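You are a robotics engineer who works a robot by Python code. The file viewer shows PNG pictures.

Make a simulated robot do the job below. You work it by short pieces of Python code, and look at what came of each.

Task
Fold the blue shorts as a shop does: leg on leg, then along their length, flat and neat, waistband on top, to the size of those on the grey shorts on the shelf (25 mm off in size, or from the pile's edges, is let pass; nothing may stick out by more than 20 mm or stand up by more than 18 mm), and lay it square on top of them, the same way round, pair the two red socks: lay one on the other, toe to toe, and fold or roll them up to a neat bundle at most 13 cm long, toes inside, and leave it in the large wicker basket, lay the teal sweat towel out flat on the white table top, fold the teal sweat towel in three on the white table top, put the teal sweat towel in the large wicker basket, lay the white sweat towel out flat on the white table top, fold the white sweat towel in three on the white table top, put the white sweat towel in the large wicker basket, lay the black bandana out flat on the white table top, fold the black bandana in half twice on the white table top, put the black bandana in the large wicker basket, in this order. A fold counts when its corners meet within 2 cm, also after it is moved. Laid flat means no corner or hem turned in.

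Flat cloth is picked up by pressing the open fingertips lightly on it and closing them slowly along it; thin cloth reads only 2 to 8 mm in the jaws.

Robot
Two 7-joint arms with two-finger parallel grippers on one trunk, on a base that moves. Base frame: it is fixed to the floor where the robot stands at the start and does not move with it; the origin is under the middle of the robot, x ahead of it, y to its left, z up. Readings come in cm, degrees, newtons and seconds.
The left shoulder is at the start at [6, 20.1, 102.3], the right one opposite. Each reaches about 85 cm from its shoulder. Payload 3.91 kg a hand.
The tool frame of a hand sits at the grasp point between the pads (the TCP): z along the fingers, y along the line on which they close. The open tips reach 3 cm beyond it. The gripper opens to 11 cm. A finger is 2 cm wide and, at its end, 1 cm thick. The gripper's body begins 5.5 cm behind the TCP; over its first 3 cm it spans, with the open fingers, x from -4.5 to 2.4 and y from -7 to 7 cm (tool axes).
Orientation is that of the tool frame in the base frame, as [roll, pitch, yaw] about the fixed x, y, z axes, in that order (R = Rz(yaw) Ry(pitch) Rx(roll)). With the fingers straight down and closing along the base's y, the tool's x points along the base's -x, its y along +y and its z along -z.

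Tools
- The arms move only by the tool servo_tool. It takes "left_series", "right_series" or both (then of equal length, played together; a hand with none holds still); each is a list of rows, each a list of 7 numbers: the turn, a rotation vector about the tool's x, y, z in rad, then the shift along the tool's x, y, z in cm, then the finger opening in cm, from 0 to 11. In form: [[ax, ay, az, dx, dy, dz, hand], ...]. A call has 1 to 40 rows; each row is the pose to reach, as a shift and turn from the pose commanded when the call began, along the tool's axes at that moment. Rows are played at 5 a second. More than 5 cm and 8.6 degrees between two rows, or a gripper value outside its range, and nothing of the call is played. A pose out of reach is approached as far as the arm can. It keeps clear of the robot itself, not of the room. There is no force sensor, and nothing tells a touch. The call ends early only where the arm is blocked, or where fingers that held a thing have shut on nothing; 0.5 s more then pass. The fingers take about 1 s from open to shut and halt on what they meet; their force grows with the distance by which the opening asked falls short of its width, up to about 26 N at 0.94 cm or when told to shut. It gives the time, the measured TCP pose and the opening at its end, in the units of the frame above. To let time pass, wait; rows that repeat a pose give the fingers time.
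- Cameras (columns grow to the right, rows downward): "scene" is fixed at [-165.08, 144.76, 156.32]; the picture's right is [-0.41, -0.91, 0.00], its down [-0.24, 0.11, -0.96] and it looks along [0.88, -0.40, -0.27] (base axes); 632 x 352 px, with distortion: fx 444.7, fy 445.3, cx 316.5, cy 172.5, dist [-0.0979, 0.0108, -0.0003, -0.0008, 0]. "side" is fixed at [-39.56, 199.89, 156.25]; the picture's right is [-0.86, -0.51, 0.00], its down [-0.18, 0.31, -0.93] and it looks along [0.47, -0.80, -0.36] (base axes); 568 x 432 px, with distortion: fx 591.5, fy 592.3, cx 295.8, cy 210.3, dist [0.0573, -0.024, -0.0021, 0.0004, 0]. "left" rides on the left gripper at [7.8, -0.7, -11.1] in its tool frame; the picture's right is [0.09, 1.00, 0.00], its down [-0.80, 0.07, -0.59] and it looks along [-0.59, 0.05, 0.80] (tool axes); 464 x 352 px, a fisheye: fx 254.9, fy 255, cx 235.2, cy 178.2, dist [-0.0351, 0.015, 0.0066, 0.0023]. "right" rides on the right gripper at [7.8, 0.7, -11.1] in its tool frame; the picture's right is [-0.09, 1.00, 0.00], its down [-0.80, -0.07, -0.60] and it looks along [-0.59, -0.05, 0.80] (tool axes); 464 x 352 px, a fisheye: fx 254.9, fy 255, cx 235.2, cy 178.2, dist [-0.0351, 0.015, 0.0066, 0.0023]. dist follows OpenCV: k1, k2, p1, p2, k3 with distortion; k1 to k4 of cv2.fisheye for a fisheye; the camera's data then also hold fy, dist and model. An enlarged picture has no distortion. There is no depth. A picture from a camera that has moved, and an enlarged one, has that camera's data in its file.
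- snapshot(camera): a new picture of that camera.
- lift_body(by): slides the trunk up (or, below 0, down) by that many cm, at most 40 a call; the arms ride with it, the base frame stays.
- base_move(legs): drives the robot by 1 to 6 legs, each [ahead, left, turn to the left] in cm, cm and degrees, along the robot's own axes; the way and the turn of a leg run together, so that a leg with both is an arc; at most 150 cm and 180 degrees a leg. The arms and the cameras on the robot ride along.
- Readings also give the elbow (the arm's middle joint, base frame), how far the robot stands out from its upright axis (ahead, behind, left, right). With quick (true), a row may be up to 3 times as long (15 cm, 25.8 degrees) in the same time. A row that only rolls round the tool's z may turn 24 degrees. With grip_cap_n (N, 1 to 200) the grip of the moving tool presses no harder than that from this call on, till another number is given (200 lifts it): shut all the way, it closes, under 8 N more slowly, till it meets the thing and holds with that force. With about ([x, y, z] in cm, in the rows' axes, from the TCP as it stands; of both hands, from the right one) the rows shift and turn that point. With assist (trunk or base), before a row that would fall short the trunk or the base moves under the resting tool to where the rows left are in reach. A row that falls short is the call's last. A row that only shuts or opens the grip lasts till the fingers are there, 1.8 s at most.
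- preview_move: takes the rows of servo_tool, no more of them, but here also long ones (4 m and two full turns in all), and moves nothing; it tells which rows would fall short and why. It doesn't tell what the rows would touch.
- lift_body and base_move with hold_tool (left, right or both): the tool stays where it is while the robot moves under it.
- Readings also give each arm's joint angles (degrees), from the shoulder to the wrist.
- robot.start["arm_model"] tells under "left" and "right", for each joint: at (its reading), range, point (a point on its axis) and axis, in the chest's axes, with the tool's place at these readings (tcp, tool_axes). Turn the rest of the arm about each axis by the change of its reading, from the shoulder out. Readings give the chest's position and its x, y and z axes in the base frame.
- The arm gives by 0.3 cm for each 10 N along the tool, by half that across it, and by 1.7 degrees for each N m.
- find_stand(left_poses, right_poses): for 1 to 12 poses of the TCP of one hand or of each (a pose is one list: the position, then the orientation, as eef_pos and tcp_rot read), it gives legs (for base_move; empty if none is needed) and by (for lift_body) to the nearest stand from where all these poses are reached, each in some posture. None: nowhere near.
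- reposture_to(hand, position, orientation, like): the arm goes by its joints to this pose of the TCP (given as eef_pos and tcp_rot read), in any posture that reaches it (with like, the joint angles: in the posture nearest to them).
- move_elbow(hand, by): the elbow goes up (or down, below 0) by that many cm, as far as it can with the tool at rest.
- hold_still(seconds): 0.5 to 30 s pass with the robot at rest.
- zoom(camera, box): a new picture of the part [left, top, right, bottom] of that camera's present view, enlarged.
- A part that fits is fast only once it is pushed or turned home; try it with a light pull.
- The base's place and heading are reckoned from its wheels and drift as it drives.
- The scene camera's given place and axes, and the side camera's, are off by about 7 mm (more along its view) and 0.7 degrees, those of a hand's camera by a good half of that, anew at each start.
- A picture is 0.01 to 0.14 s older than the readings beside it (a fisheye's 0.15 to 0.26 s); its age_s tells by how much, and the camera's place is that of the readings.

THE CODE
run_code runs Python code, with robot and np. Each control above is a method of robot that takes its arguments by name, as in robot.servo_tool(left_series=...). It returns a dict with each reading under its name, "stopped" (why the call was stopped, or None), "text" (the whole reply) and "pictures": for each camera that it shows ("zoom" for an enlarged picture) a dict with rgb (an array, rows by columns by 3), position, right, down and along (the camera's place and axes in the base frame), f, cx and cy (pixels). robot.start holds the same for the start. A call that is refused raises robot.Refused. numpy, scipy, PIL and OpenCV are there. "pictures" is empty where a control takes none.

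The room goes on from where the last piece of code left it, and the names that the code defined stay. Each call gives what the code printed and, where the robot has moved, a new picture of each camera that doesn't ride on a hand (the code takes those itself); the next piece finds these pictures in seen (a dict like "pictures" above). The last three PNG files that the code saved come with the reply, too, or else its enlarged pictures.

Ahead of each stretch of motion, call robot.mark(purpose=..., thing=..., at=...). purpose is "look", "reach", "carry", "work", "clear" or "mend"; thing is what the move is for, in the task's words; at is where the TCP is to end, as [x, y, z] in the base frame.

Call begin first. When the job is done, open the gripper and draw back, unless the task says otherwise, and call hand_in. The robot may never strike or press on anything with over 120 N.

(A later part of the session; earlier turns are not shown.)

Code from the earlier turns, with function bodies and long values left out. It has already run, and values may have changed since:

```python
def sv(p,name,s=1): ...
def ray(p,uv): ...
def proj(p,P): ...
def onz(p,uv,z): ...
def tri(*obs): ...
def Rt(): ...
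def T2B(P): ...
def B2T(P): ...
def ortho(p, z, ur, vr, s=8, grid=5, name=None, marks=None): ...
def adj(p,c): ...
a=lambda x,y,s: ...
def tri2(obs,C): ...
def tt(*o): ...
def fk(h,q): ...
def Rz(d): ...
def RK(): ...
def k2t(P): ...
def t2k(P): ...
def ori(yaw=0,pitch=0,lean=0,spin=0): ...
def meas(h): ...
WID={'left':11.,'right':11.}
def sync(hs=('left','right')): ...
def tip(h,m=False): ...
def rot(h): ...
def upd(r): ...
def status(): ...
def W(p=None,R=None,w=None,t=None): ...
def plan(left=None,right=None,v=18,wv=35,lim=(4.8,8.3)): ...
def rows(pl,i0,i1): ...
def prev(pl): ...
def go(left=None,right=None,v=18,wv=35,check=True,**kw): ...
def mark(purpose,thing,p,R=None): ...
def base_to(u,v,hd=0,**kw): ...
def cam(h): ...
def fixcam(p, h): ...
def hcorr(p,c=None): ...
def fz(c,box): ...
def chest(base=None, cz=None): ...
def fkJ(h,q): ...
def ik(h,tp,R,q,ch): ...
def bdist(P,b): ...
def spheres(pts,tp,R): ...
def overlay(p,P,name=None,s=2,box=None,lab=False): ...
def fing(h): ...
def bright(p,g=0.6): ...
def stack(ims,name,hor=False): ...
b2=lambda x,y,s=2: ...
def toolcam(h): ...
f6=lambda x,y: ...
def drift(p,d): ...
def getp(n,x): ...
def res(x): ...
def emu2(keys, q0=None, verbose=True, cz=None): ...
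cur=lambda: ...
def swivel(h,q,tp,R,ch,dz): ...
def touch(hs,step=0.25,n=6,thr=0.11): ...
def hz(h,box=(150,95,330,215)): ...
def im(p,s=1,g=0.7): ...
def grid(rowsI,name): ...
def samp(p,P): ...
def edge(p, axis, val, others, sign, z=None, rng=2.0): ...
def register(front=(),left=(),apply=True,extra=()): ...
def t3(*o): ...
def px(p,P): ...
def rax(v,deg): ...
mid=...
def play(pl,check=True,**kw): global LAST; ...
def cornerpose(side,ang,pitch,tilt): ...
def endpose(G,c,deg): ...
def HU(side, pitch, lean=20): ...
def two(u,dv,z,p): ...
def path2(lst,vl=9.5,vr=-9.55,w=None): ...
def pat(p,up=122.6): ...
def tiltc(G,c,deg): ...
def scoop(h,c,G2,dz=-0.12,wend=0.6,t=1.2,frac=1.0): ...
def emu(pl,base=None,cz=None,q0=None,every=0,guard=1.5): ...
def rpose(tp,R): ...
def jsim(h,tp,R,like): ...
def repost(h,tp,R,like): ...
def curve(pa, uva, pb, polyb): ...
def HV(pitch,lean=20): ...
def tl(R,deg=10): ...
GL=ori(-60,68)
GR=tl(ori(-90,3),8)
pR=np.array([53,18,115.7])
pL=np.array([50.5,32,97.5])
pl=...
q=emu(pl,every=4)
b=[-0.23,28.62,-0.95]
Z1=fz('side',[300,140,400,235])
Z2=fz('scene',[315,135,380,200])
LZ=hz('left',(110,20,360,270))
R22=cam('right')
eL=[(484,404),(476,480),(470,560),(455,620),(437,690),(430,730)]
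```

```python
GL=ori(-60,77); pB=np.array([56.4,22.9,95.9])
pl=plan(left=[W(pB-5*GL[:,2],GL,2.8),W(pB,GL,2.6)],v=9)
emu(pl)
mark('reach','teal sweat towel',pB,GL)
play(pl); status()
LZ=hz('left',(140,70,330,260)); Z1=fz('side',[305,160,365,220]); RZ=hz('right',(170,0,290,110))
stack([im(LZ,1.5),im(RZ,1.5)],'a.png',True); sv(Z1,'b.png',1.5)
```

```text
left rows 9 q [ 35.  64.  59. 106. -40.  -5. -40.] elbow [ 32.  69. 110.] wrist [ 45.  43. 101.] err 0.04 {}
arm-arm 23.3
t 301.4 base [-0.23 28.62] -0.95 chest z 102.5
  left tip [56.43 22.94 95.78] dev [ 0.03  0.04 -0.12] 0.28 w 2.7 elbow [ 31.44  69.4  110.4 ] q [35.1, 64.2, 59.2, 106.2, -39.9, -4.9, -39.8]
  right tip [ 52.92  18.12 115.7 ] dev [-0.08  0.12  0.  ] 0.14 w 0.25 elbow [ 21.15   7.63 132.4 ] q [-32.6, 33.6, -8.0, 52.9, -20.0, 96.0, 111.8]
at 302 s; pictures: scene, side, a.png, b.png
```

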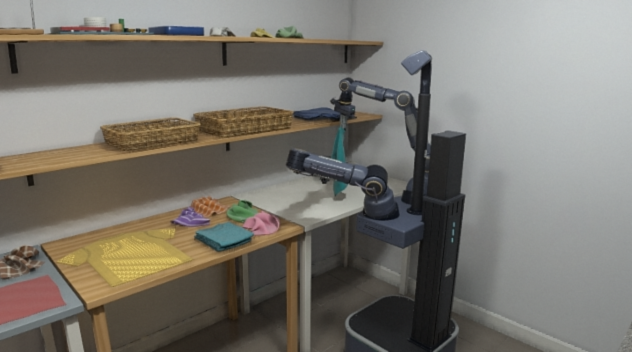

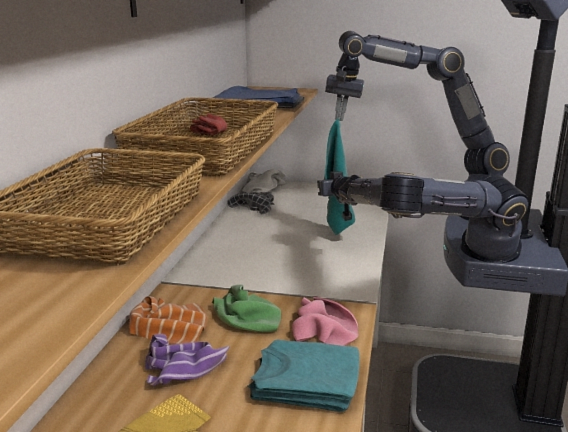

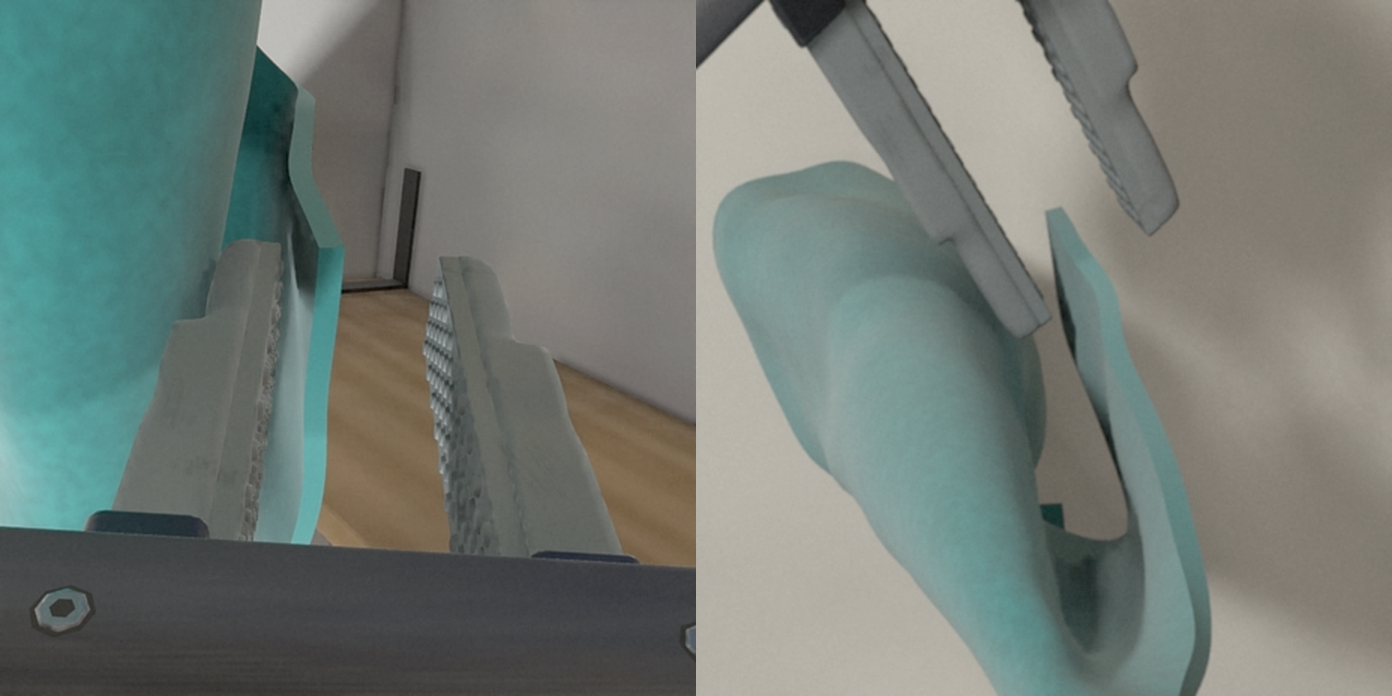

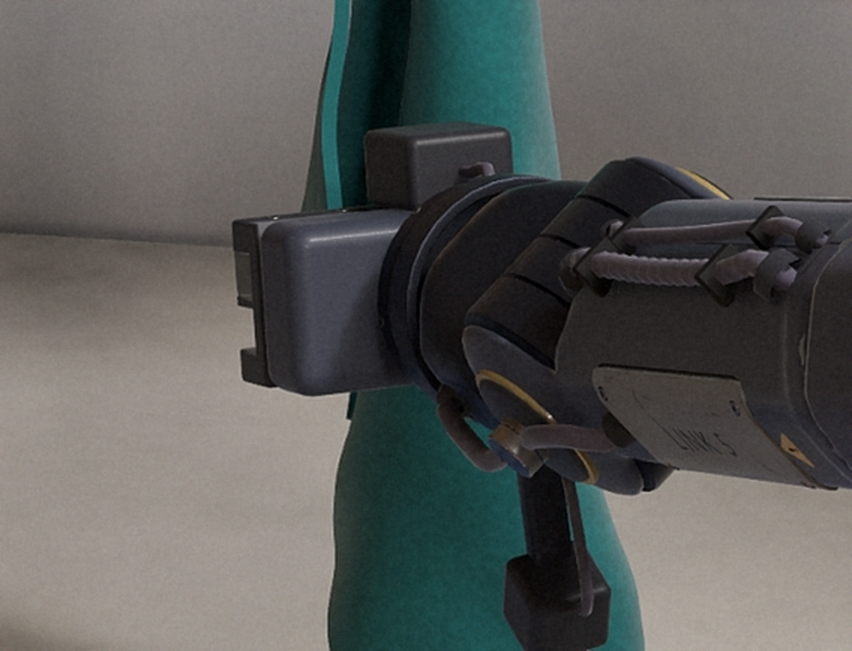

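```python
Bc,e=t3((LZ,b2(328,248,1.5)),(RZ,b2(1055-696,209,1.5))); print(Bc,e,'tool',GL.T@(Bc-tip('left',1)))
d=GL.T@(Bc-tip('left',1))
p2=tip('left')+GL@np.array([0,d[1]*0.7,max(0,d[2]+2.2)])
go(left=[W(p2,w=1.4,t=0.5),W(w=0,t=0.6)]); status()
print('grip distance',np.linalg.norm(tip('left')-tip('right')))
LZ=hz('left',(140,70,330,260)); RZ=hz('right',(170,0,290,110))
stack([im(LZ,1.3),im(RZ,1.3)],'a.png',True)
```

```text
[55.6  23.87 94.74] [0.34, 0.34] tool [ 1.29 -0.26 -0.96]
t 315.1 base [-0.23 28.62] -0.95 chest z 102.5
  left tip [56.87 21.8  95.47] dev [ 0.03  0.03 -0.16] 0.2 w 0.34 elbow [ 32.31  68.31 110.3 ] q [32.7, 64.9, 57.7, 104.9, -39.6, -6.1, -39.9]
  right tip [ 52.92  18.12 115.71] dev [-0.08  0.12  0.01] 0.14 w 0.25 elbow [ 21.15   7.63 132.4 ] q [-32.6, 33.6, -8.0, 52.9, -20.0, 96.0, 111.8]
grip distance 20.787862718439232
at 315 s; pictures: scene, side, a.png
```

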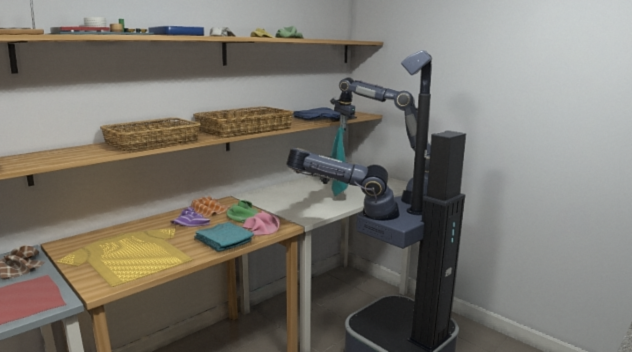

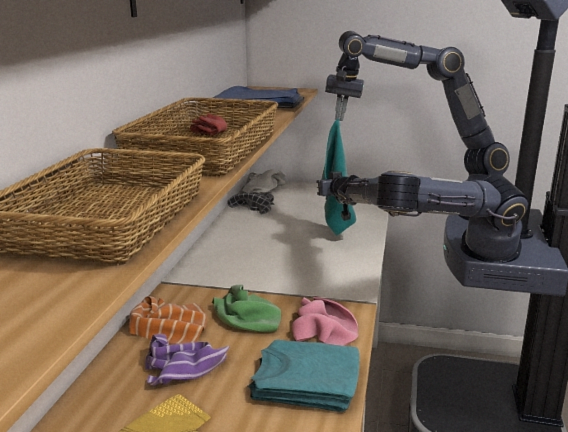

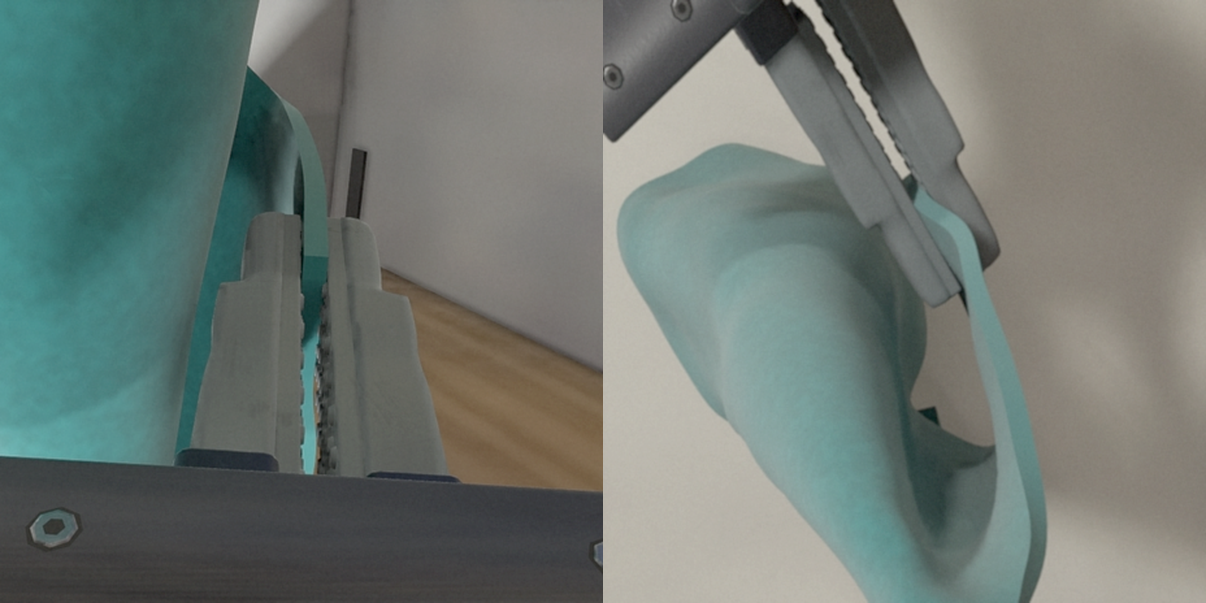

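```python
GL1=HU(1,8,7); GR1=HV(8,15)
pl=plan(left=[W([53,32,100],mid(GL,GL1,.5)),W([44,38.3,108],GL1)],right=[W([50,17.8,113],mid(GR,GR1,.5)),W([44,17.7,108],GR1)],v=14)
print(np.linalg.norm((pl['left'][0]+3*pl['left'][1][:,:,2])-(pl['right'][0]+3*pl['right'][1][:,:,2]),axis=1).round(1))
q=emu(pl)
mark('work','teal sweat towel',[44,38.3,108],GL1)
play(pl); status()
Z1=fz('side',[300,125,420,265]); Z2=fz('scene',[305,125,385,215]); L23=cam('left'); R23=cam('right')
stack([im(Z1,1.5),im(Z2,1.5)],'a.png',True); stack([im(L23,1.5),im(R23,1.5)],'b.png',True)
```

```text
[20.7 20.5 20.2 19.9 19.7 19.5 19.4 19.3 19.4 19.5 19.9 20.3 20.6]
left rows 13 q [ 23.  24.  65.  92. -37.  82. -44.] elbow [ 19.  64. 130.] wrist [ 41.  41. 131.] err 0.03 {}
right rows 13 q [-25.  13.  -5.  92.  -6.  70. 109.] elbow [ 12.  -0. 135.] wrist [ 41.  12. 130.] err 0.04 {}
arm-arm 12.1
t 318.2 base [-0.23 28.62] -0.95 chest z 102.46
  left tip [ 44.03  38.23 107.91] dev [ 0.03 -0.07 -0.09] 0.21 w 0.34 elbow [ 19.26  63.73 129.6 ] q [22.6, 24.4, 64.7, 91.5, -37.6, 82.4, -43.6]
  right tip [ 43.89  17.78 107.94] dev [-0.11  0.08 -0.06] 0.11 w 0.25 elbow [ 11.96  -0.28 134.6 ] q [-25.5, 12.6, -5.2, 92.4, -6.4, 69.6, 109.1]
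at 319 s; pictures: scene, side, a.png, b.png
```

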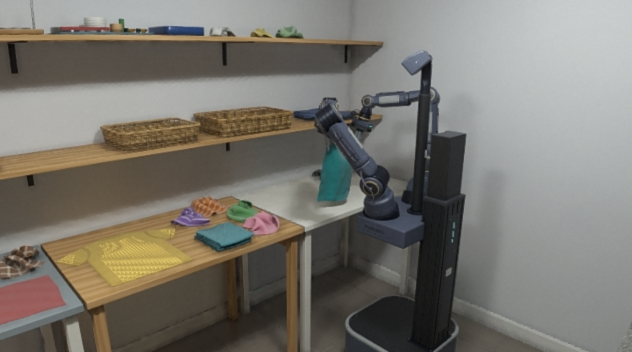

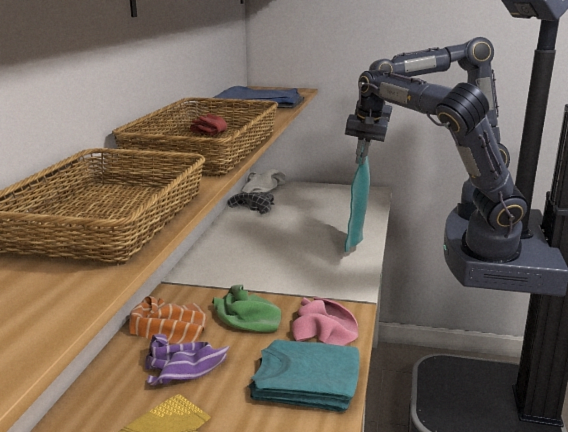

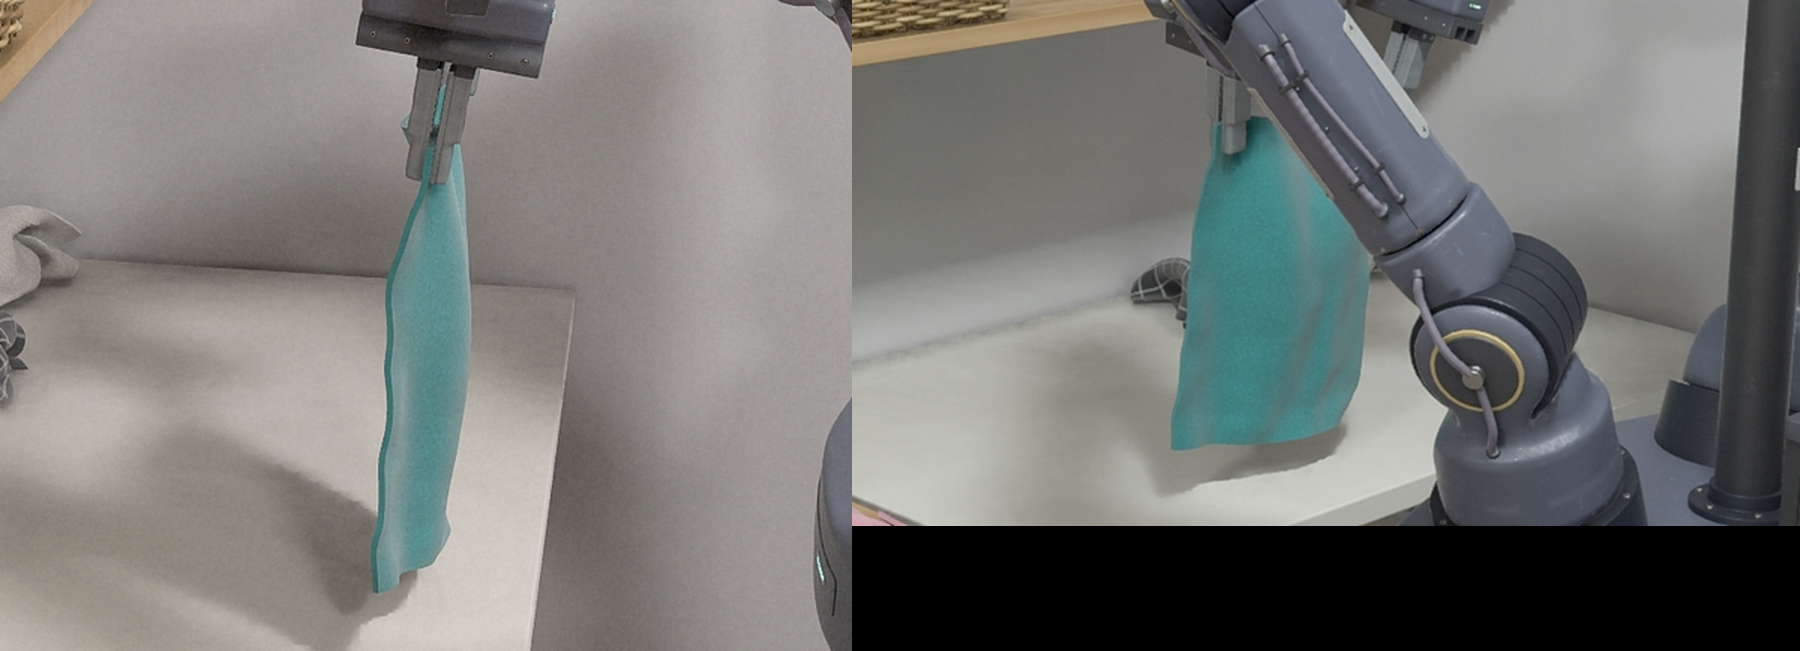

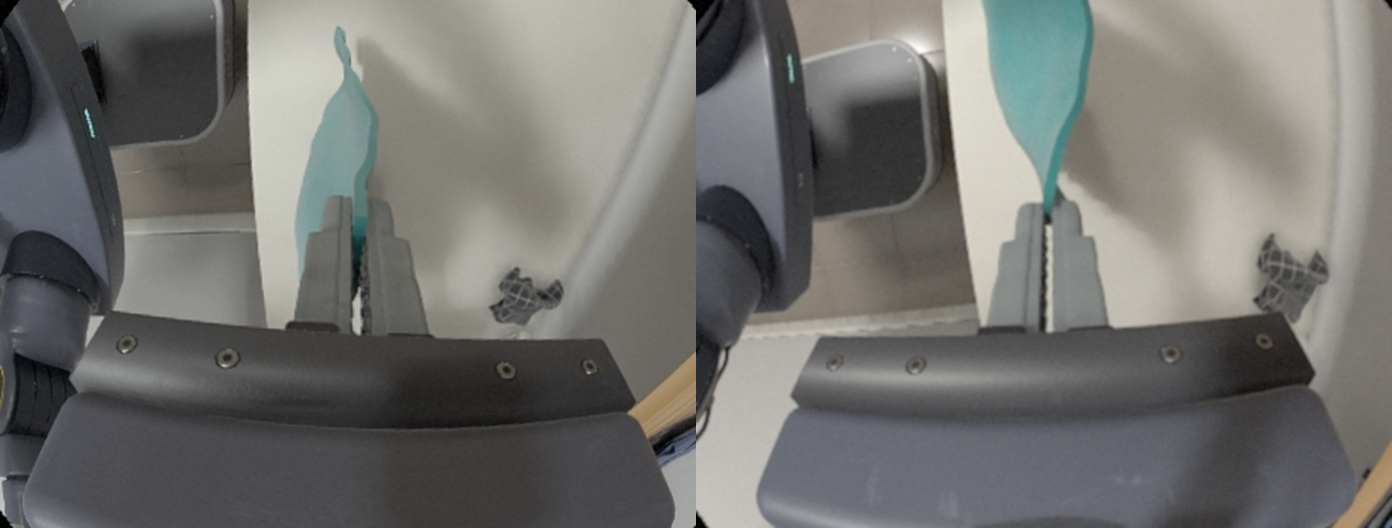

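```python
Cc,e=t3((Z1,b2(376,592,1.5)),(Z2,b2(1172-852,449,1.5))); print(Cc,e)
Lh=108-Cc[2]; print('hang',Lh)
def two(path,vL,vR):
    return dict(left=[W([u,vL+dv,z],RL,w,t) for u,z,dv,RL,RR,w,t in path],right=[W([u,vR-dv,z],RR,w,t) for u,z,dv,RL,RR,w,t in path])
path=[(43,76+Lh+0.3,0.15,HU(1,0,7),HV(0,15),None,None),(48,76+Lh-3.5,0.3,HU(1,0,7),HV(0,15),None,None),(58,91,0.3,HU(1,5,7),HV(5,15),None,None),(67,81.5,0.3,HU(1,10,7),HV(10,15),None,None),(70,77.4,0.3,HU(1,10,7),HV(10,15),None,0.6)]
pl=plan(**two(path,38.3,17.7),v=14); q=emu(pl)
```

```text
[45.73 42.08 81.35] [0.01, 0.01]
hang 26.650000000000006
left rows 19 q [ 10.  78.  43.  45. -63.  65. -64.] elbow [ 39.  56. 107.] wrist [ 66.  41. 100.] err 0.03 {'shelf': 2.5, 'bfront': 4.1, 'bright': 4.3}
right rows 19 q [-5. 74. -5. 42. -0. 55. 90.] elbow [ 38.   7. 112.] wrist [ 66.  11. 100.] err 0.03 {'shelf': 2.8, 'table': 7.9}
arm-arm 12.2
at 319 s; pictures: none, as the robot has not moved
```

```python
path=[(41.5,76+Lh+0.3,0.15,HU(1,0,7),HV(0,15),None,None),(46,76+Lh-3.5,0.3,HU(1,3,7),HV(3,15),None,None),(56,89.8,0.3,HU(1,10,7),HV(10,15),None,None),(65.5,80.8,0.3,HU(1,13,7),HV(13,15),None,None),(69,77.3,0.3,HU(1,10,7),HV(10,15),None,0.6)]
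pl=plan(**two(path,38.3,17.7),v=14); q=emu(pl,guard=2.8)
mark('work','teal sweat towel',[69,38.6,77.3],HU(1,10,7))
play(pl); status()
Z1=fz('side',[255,190,385,290]); L23=cam('left'); R23=cam('right')
sv(Z1,'a.png',2); stack([im(L23,1.5),im(R23,1.5)],'b.png',True)
```

```text
left rows 19 q [ 11.  77.  43.  49. -64.  64. -61.] elbow [ 39.  56. 108.] wrist [ 65.  41. 100.] err 0.02 {'shelf': 5.8, 'bfront': 7.6, 'bright': 7.8}
right rows 19 q [-5. 72. -5. 47. -1. 53. 90.] elbow [ 37.   6. 113.] wrist [ 65.  11. 100.] err 0.04 {'shelf': 6.1, 'table': 7.8}
arm-arm 12.2
t 323.1 base [-0.23 28.62] -0.95 chest z 102.6
  left tip [69.04 38.61 77.17] dev [ 0.04  0.01 -0.13] 0.16 w 0.34 elbow [ 38.51  56.67 107.9 ] q [11.4, 76.3, 43.1, 49.9, -64.1, 63.8, -60.8]
  right tip [68.93 17.51 77.25] dev [-0.07  0.11 -0.05] 0.11 w 0.25 elbow [ 37.27   6.3  113.9 ] q [-4.7, 71.0, -4.3, 48.1, -1.5, 51.6, 90.4]
at 323 s; pictures: scene, side, a.png, b.png
```

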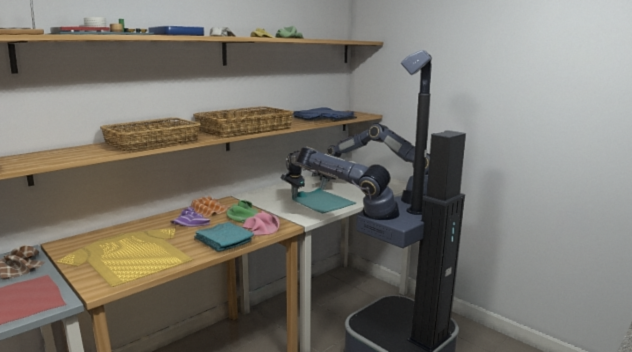

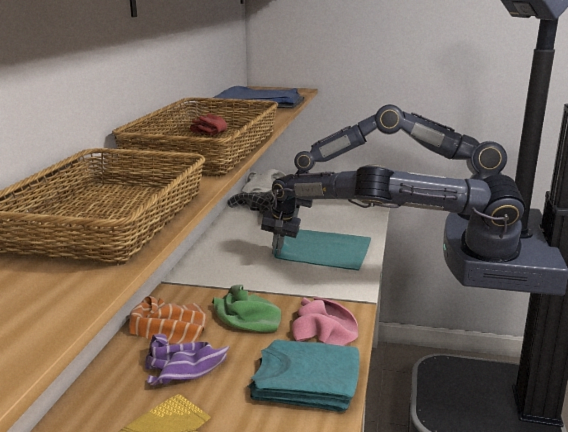

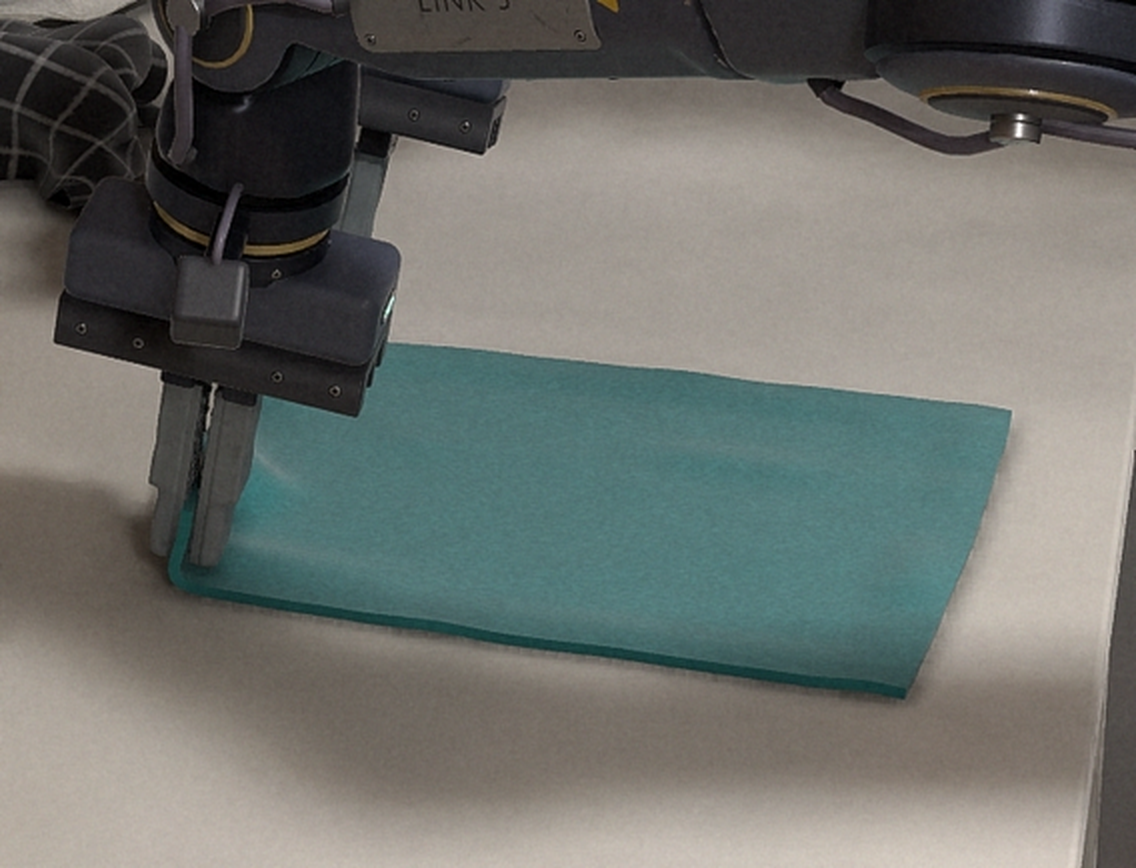

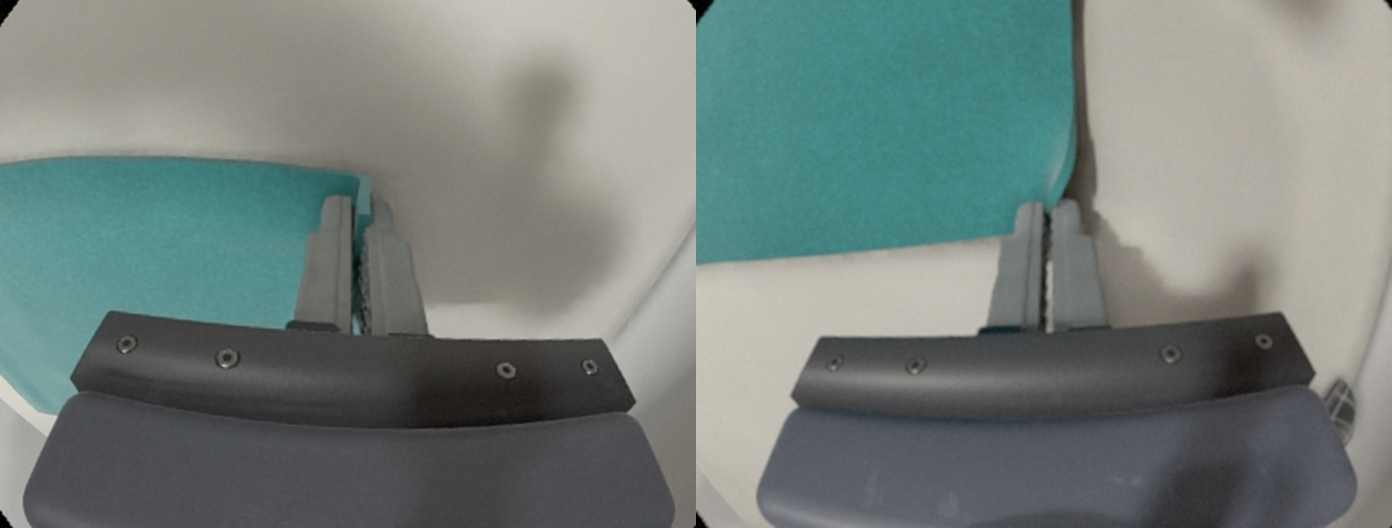

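```python
pl=plan(left=[W([70.6,38.6,77.15],HU(1,8,7),3.4,0.8),W([73,38.8,77.15],None,3.6,0.5),W([72,39,83],HU(1,12,10),3.6,0.7)],
        right=[W([70.6,17.3,77.25],HV(8,12),3.4,0.8),W([73,16.6,77.25],None,3.6,0.5),W([72,17,83],HV(12,10),3.6,0.7)],v=12)
q=emu(pl,guard=2.5)
mark('clear','teal sweat towel',[72,39,83],HU(1,12,10))
play(pl); status()
Z1=fz('side',[255,190,385,290]); L24=cam('left'); R24=cam('right')
sv(Z1,'a.png',2); stack([im(L24,1.5),im(R24,1.5)],'b.png',True)
stack([ortho(p,76.45,(36,78),(10,48),14,2) for p in (L24,R24,Z1)],'c.png',True)
```

```text
left rows 12 q [  9.  75.  47.  40. -61.  69. -68.] elbow [ 39.  56. 109.] wrist [ 67.  43. 106.] err 0.04 {'shelf': 1.9, 'bfront': 4.9, 'bright': 5.1}
right rows 12 q [-8. 72. -8. 36. -4. 61. 94.] elbow [ 37.   8. 114.] wrist [ 67.  13. 106.] err 0.04 {'shelf': 1.9, 'table': 7.9}
arm-arm 12.0
Traceback (most recent call last):
  File "code113", line 4, in <module>
    q=emu(pl,guard=2.5)
  File "code66", line 18, in emu
    if guard is not None and worst<guard: raise RuntimeError('clearance %.1f'%worst)
                                          ^^^^^^^^^^^^^^^^^^^^^^^^^^^^^^^^^^^^^^^^^^
RuntimeError: clearance 1.9
at 323 s; pictures: none, as the robot has not moved
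```

```python
pl=plan(left=[W([70.6,38.6,77.15],HU(1,8,7),3.4,0.8),W([73,38.8,77.15],None,3.6,0.5),W([71,39,82],HU(1,18,10),3.6,0.7)],
        right=[W([70.6,17.3,77.25],HV(8,12),3.4,0.8),W([73,16.6,77.25],None,3.6,0.5),W([71,17,82],HV(18,10),3.6,0.7)],v=12)
q=emu(pl,guard=2.5)
mark('clear','teal sweat towel',[71,39,82],HU(1,18,10))
play(pl); status()
Z1=fz('side',[255,190,385,290]); L24=cam('left'); R24=cam('right')
sv(Z1,'a.png',2); stack([im(L24,1.5),im(R24,1.5)],'b.png',True)
stack([ortho(p,76.45,(36,78),(10,48),14,2) for p in (L24,R24,Z1)],'c.png',True)
```

```text
left rows 12 q [ 14.  71.  45.  55. -65.  58. -61.] elbow [ 38.  59. 110.] wrist [ 64.  43. 104.] err 0.04 {'shelf': 4.0, 'bfront': 6.9, 'bright': 7.1}
right rows 12 q [-9. 66. -8. 52. -5. 46. 94.] elbow [ 36.   7. 117.] wrist [ 64.  13. 104.] err 0.04 {'shelf': 4.0, 'table': 7.9}
arm-arm 12.0
t 325.9 base [-0.23 28.62] -0.95 chest z 102.51
  left tip [71.08 39.01 81.8 ] dev [ 0.08  0.01 -0.2 ] 0.28 w 3.46 elbow [ 37.38  58.72 110.2 ] q [13.7, 71.1, 45.4, 54.5, -65.1, 58.2, -60.5]
  right tip [70.98 17.1  81.95] dev [-0.02  0.1  -0.05] 0.26 w 3.41 elbow [ 35.81   7.51 117.4 ] q [-9.5, 65.5, -8.4, 52.6, -4.4, 45.6, 93.8]
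at 326 s; pictures: scene, side, a.png, b.png, c.png
```

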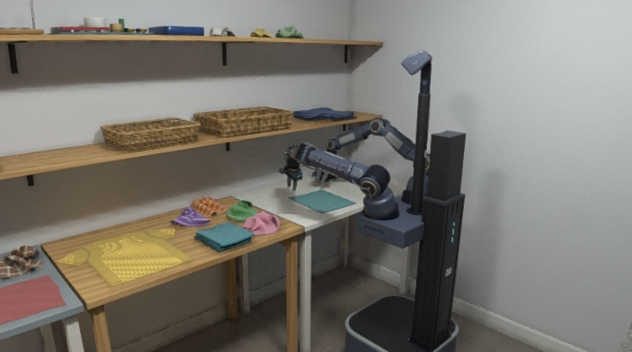

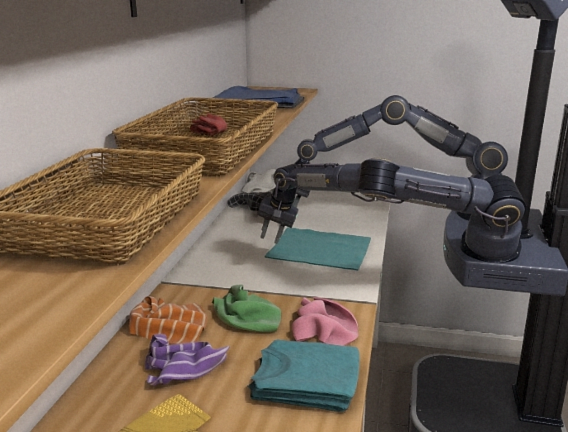

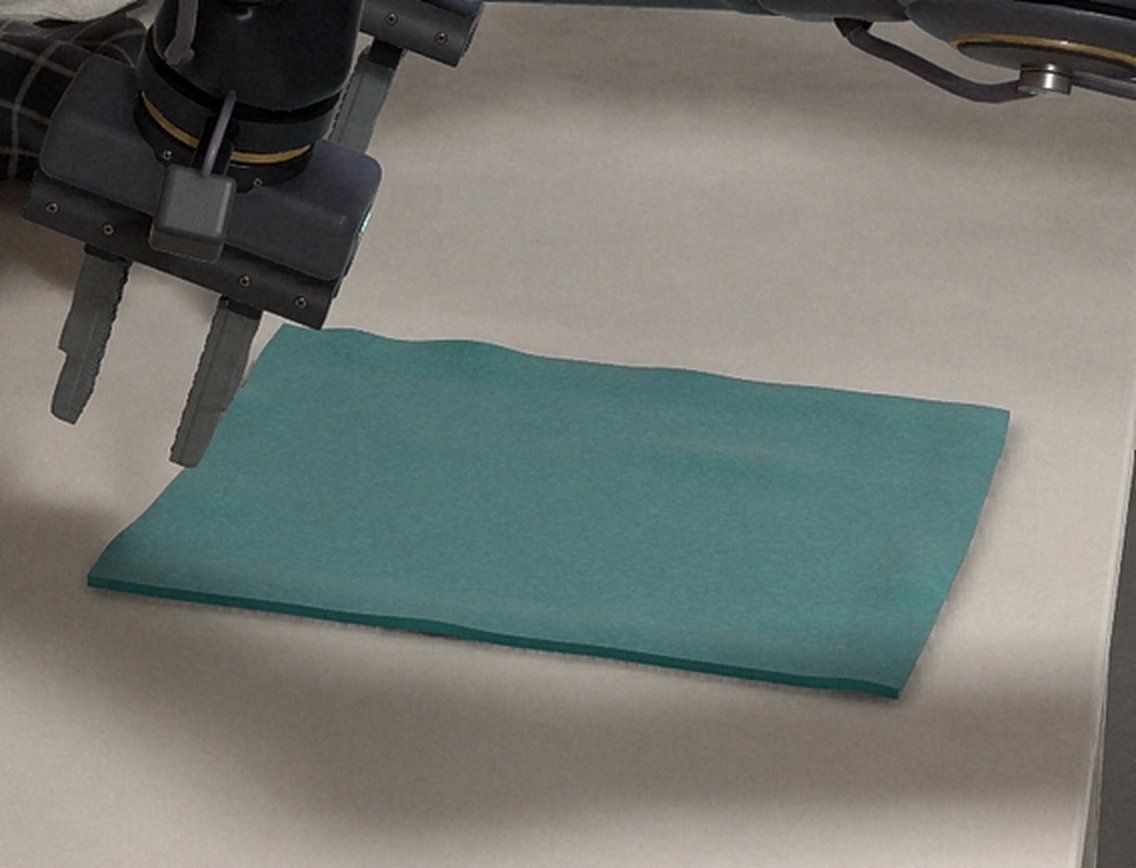

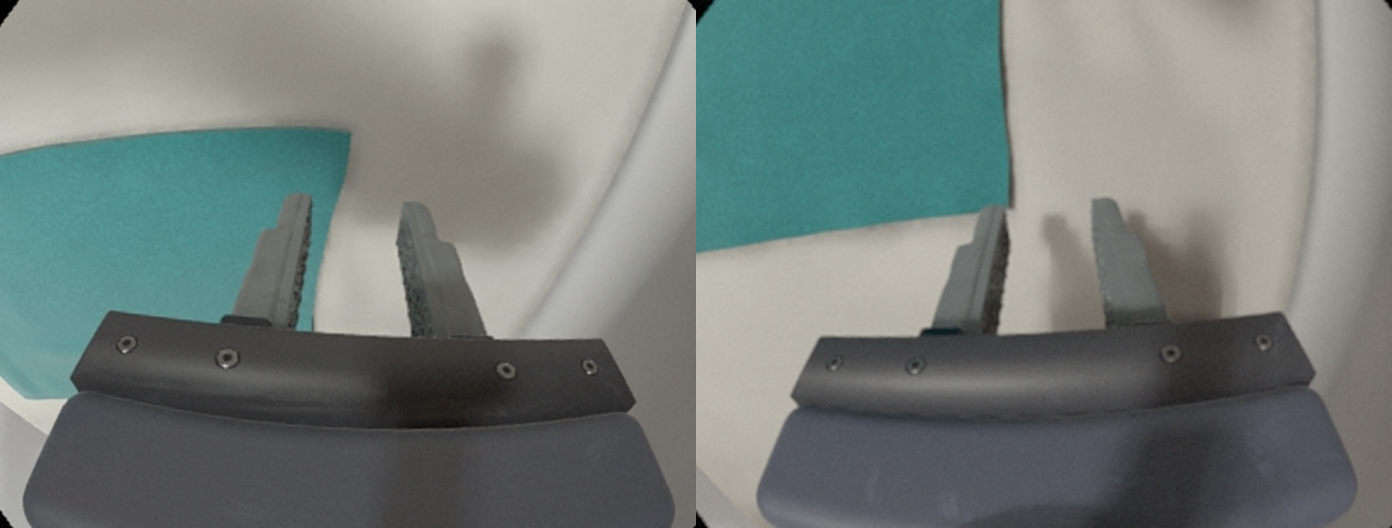

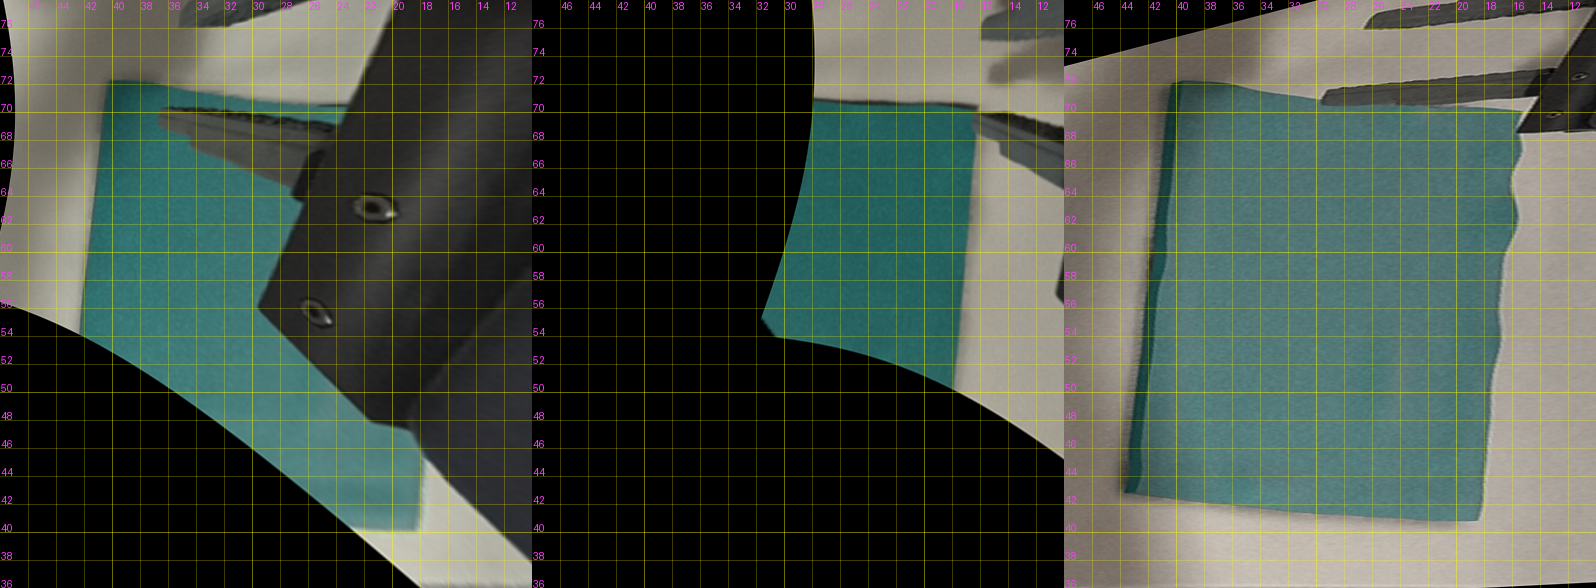

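```python
def gframe(side,pitch,lean,yaw,inward=False):
    return Rz(yaw)@(HV(pitch,lean) if inward else HU(side,pitch,lean))
b=[6.3,28.6,-0.95]
GLf=gframe(1,-5,8,-4.7); GRf=gframe(-1,-5,8,-4.7,True)
emu2([([-0.23,28.62,-0.95],{'left':(tip('left'),rot('left')),'right':(tip('right'),rot('right'))}),(b,{'left':(tip('left'),rot('left')),'right':(tip('right'),rot('right'))}),
 (b,{'left':([71.3,38.8,76.4],GLf),'right':([69.5,17.8,76.4],GRf)}),
 (b,{'left':([62,39.5,85],gframe(1,20,8,-4.7)),'right':([60,18.5,85],gframe(-1,20,8,-4.7,True))}),
 (b,{'left':([55,40,78],gframe(1,50,8,-4.7)),'right':([53,19,78],gframe(-1,50,8,-4.7,True))}),
 (b,{'left':([44,41,76.4],gframe(1,8,8,-4.7)),'right':([42,20,76.4],gframe(-1,8,8,-4.7,True))}),
 (b,{'left':([61,40,78.5],gframe(1,-35,8,-4.7)),'right':([59,19,78.5],gframe(-1,-35,8,-4.7,True))})])
```

```text
[6.3, 28.6, -0.95] aa 12.8 err 0.0 {'shelf': 3.7, 'bfront': 6.8, 'bright': 7.1} [ 41.  62. 114.] [ 39.   7. 122.] [ 18.  63.  44.  75. -68.  52. -49.] [-12.  56. -10.  73.  -5.  35.  96.]
  [6.3, 28.6, -0.95] aa 10.9 err 0.0 {'shelf': 3.3, 'table': 7.8, 'bfront': 6.6, 'bright': 7.1} [ 46.  54. 106.] [ 44.   9. 113.] [  9.  81.  45.  38. -57.  81. -72.] [ -9.  73. -10.  46.  -2.  67. 101.]
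  [6.3, 28.6, -0.95] aa 10.9 err 0.0 {'shelf': 4.1, 'bfront': 7.0, 'bright': 7.2} [ 36.  65. 120.] [ 32.   9. 130.] [ 23.  49.  45.  99. -72.  46. -39.] [-28.  42. -21. 102.  -9.  21. 112.]
  [6.3, 28.6, -0.95] aa 11.0 err 0.0 {'table': 2.6} [ 37.  70. 111.] [ 32.  26. 123.] [  37.   63.   39.  131. -164.   57.   27.] [-51.  68. -38. 132.   7. -49. 121.]
  [6.3, 28.6, -0.95] aa 11.0 err 0.0 {'table': 3.4} [ 35.  65. 122.] [ 32.  12. 130.] [ 23.  45.  32. 127. -83.  33. -16.] [-33.  45. -20. 129. -12.   4. 123.]
  [6.3, 28.6, -0.95] aa 10.9 err 0.0 {'shelf': 6.0, 'table': 5.8} [ 46.  52. 105.] [ 45.   8. 111.] [  6.  84.  36.  31. -41. 108. -72.] [ -5.  77.  -1.  42.  -2.  96. 108.]
at 326 s; pictures: none, as the robot has not moved
```

```python
mark('reach','teal sweat towel',[71.3,38.8,76.4],GLf)
base_to(6.3,28.6,-0.95,hold_tool='both'); status()
LZ=hz('left',(130,40,330,240)); RZ=hz('right',(130,40,330,240))
stack([ortho(LZ,76.45,(62,76),(32,46),36,1),ortho(RZ,76.45,(62,76),(11,25),36,1)],'a.png',True)
```

```text
t 328.1 base [ 6.17 28.55] -0.95 chest z 102.51
  left tip [70.88 39.1  81.88] dev [0. 0. 0.] 0.0 w 3.46 elbow [ 41.1   62.21 114.3 ] q [18.4, 61.9, 42.9, 75.8, -67.0, 51.1, -48.8]
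  right tip [70.82 17.18 81.92] dev [0. 0. 0.] 0.0 w 3.41 elbow [ 39.02   6.68 122.6 ] q [-12.4, 55.5, -10.0, 74.4, -4.7, 34.2, 95.4]
at 328 s; pictures: scene, side, a.png
```

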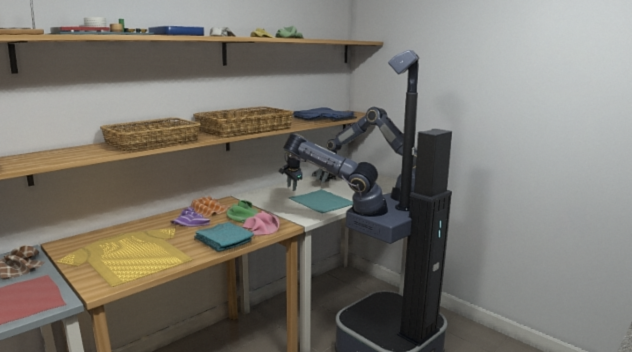

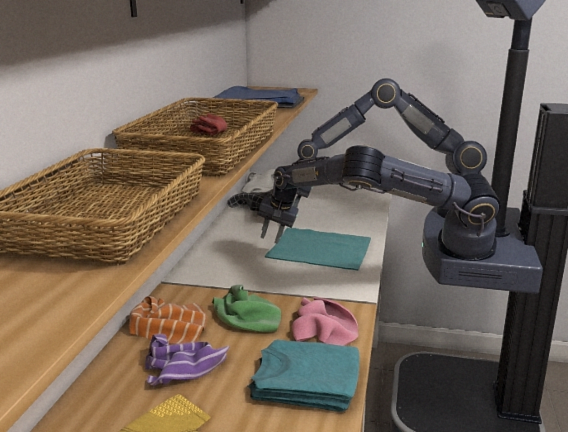

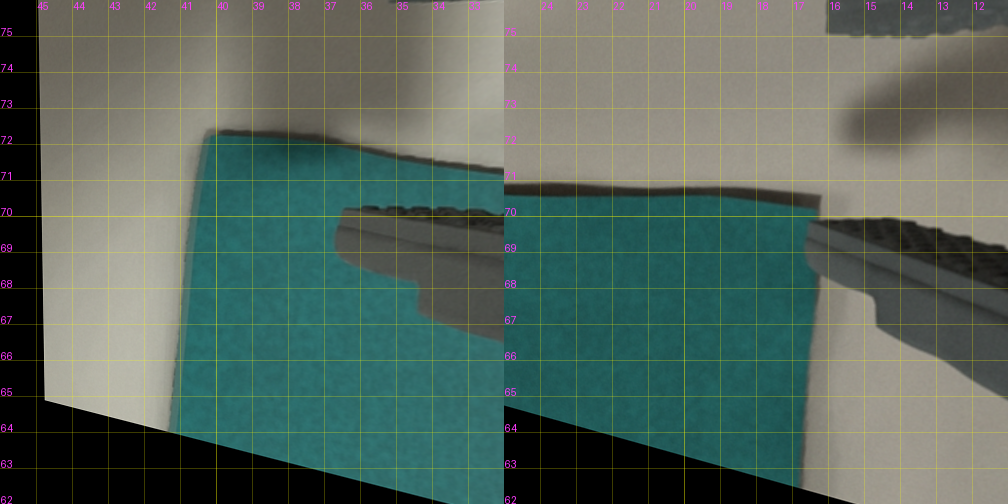

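```python
YW=-4.7; cF=Rz(YW)@np.array([1.,0,0])
GLf=gframe(1,-3,4,YW); GRf=gframe(-1,-3,4,YW,True)
pL=np.array([72.2,38.9,76.36])-1.05*cF; pR=np.array([70.35,17.8,76.32])-1.05*cF
pl=plan(left=[W(pL+[0,0,1.6],GLf,3.3),W(pL,t=0.5)],right=[W(pR+[0,0,1.6],GRf,3.3),W(pR,t=0.5)],v=10); emu(pl,guard=2.5)
play(pl); status()
LZ=hz('left',(150,70,320,220)); RZ=hz('right',(150,70,320,220))
stack([im(LZ,1.3),im(RZ,1.3)],'a.png',True)
```

```text
left rows 8 q [  8.  79.  42.  44. -59.  78. -68.] elbow [ 46.  55. 107.] wrist [ 73.  41. 100.] err 0.01 {'shelf': 3.8, 'bfront': 6.5, 'bright': 7.1}
right rows 8 q [-13.  72. -13.  50.  -3.  63. 104.] elbow [ 44.  11. 115.] wrist [ 70.  16. 100.] err 0.05 {'shelf': 3.3}
arm-arm 8.8
t 329.9 base [ 6.17 28.55] -0.95 chest z 102.51
  left tip [71.17 39.01 76.4 ] dev [0.02 0.03 0.04] 0.17 w 3.46 elbow [ 45.35  54.66 107.4 ] q [8.2, 78.2, 40.6, 44.2, -57.8, 77.5, -67.7]
  right tip [69.29 17.9  76.37] dev [-0.01  0.01  0.05] 0.28 w 3.41 elbow [ 43.15  10.66 115.  ] q [-12.9, 71.6, -13.5, 50.7, -2.6, 62.8, 103.8]
at 330 s; pictures: scene, side, a.png
```

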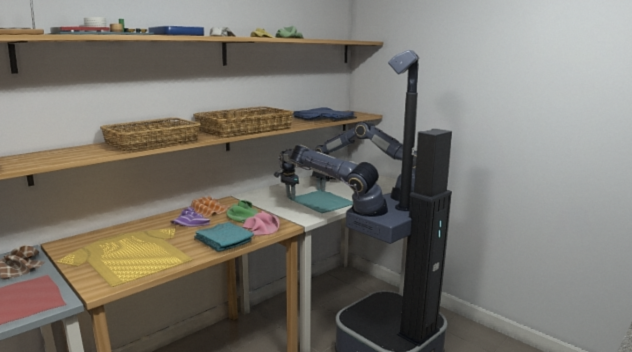

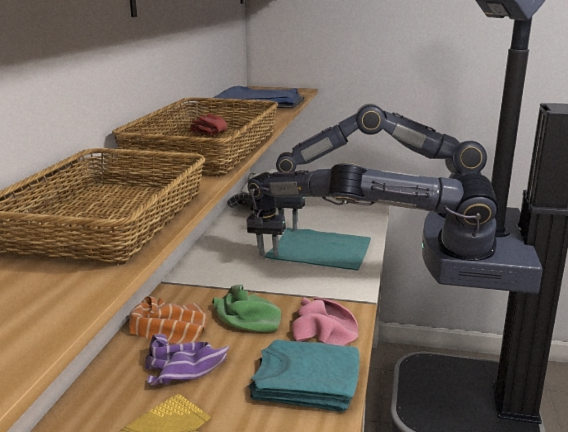

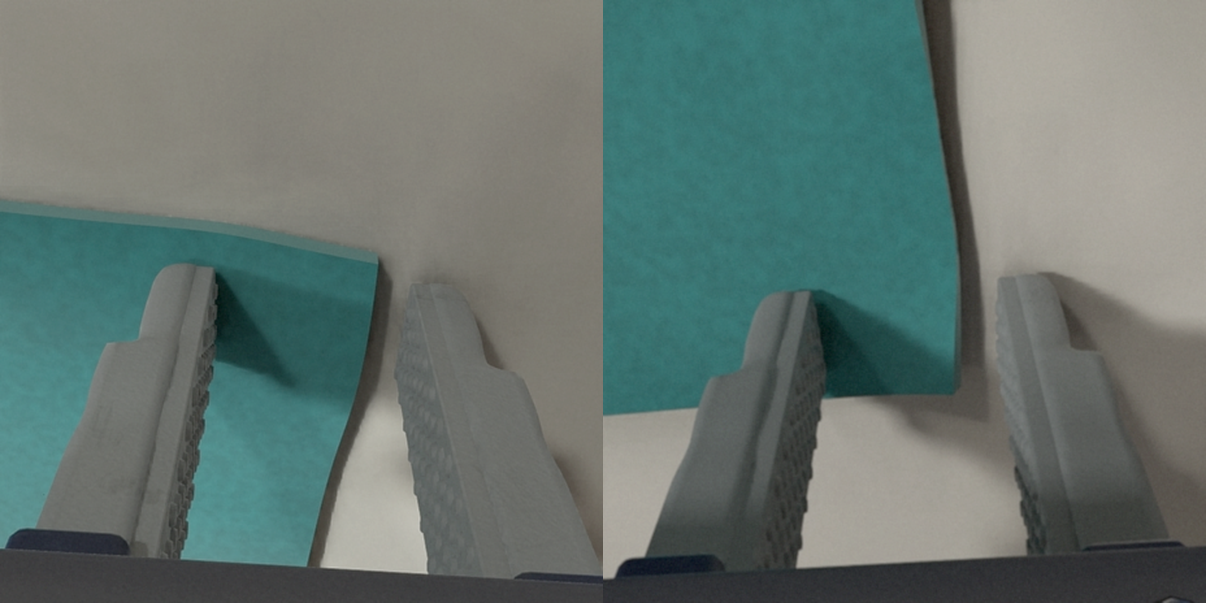

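```python
WID['left']=3.45; WID['right']=3.4
go(left=scoop('left',cF,GLf,dz=-0.14,wend=1.0,t=1.1),right=scoop('right',cF,GRf,dz=-0.12,wend=1.0,t=1.1)); status()
LZ=hz('left',(150,70,320,220)); RZ=hz('right',(150,70,320,220)); Z1=fz('side',[245,205,325,275])
stack([im(LZ,1.3),im(RZ,1.3)],'a.png',True); sv(Z1,'b.png',1.5)
```

```text
t 342.4 base [ 6.17 28.55] -0.95 chest z 102.51
  left tip [69.94 39.07 76.37] dev [ 0.01 -0.01  0.07] 0.17 w 0.53 elbow [ 45.02  55.75 108.2 ] q [9.7, 76.3, 40.3, 49.5, -57.8, 75.7, -65.2]
  right tip [68.06 17.98 76.39] dev [-0.05 -0.01  0.11] 0.31 w 0.41 elbow [ 42.74  10.72 116.1 ] q [-13.9, 69.8, -13.9, 55.2, -2.8, 60.6, 104.4]
at 342 s; pictures: scene, side, a.png, b.png
```

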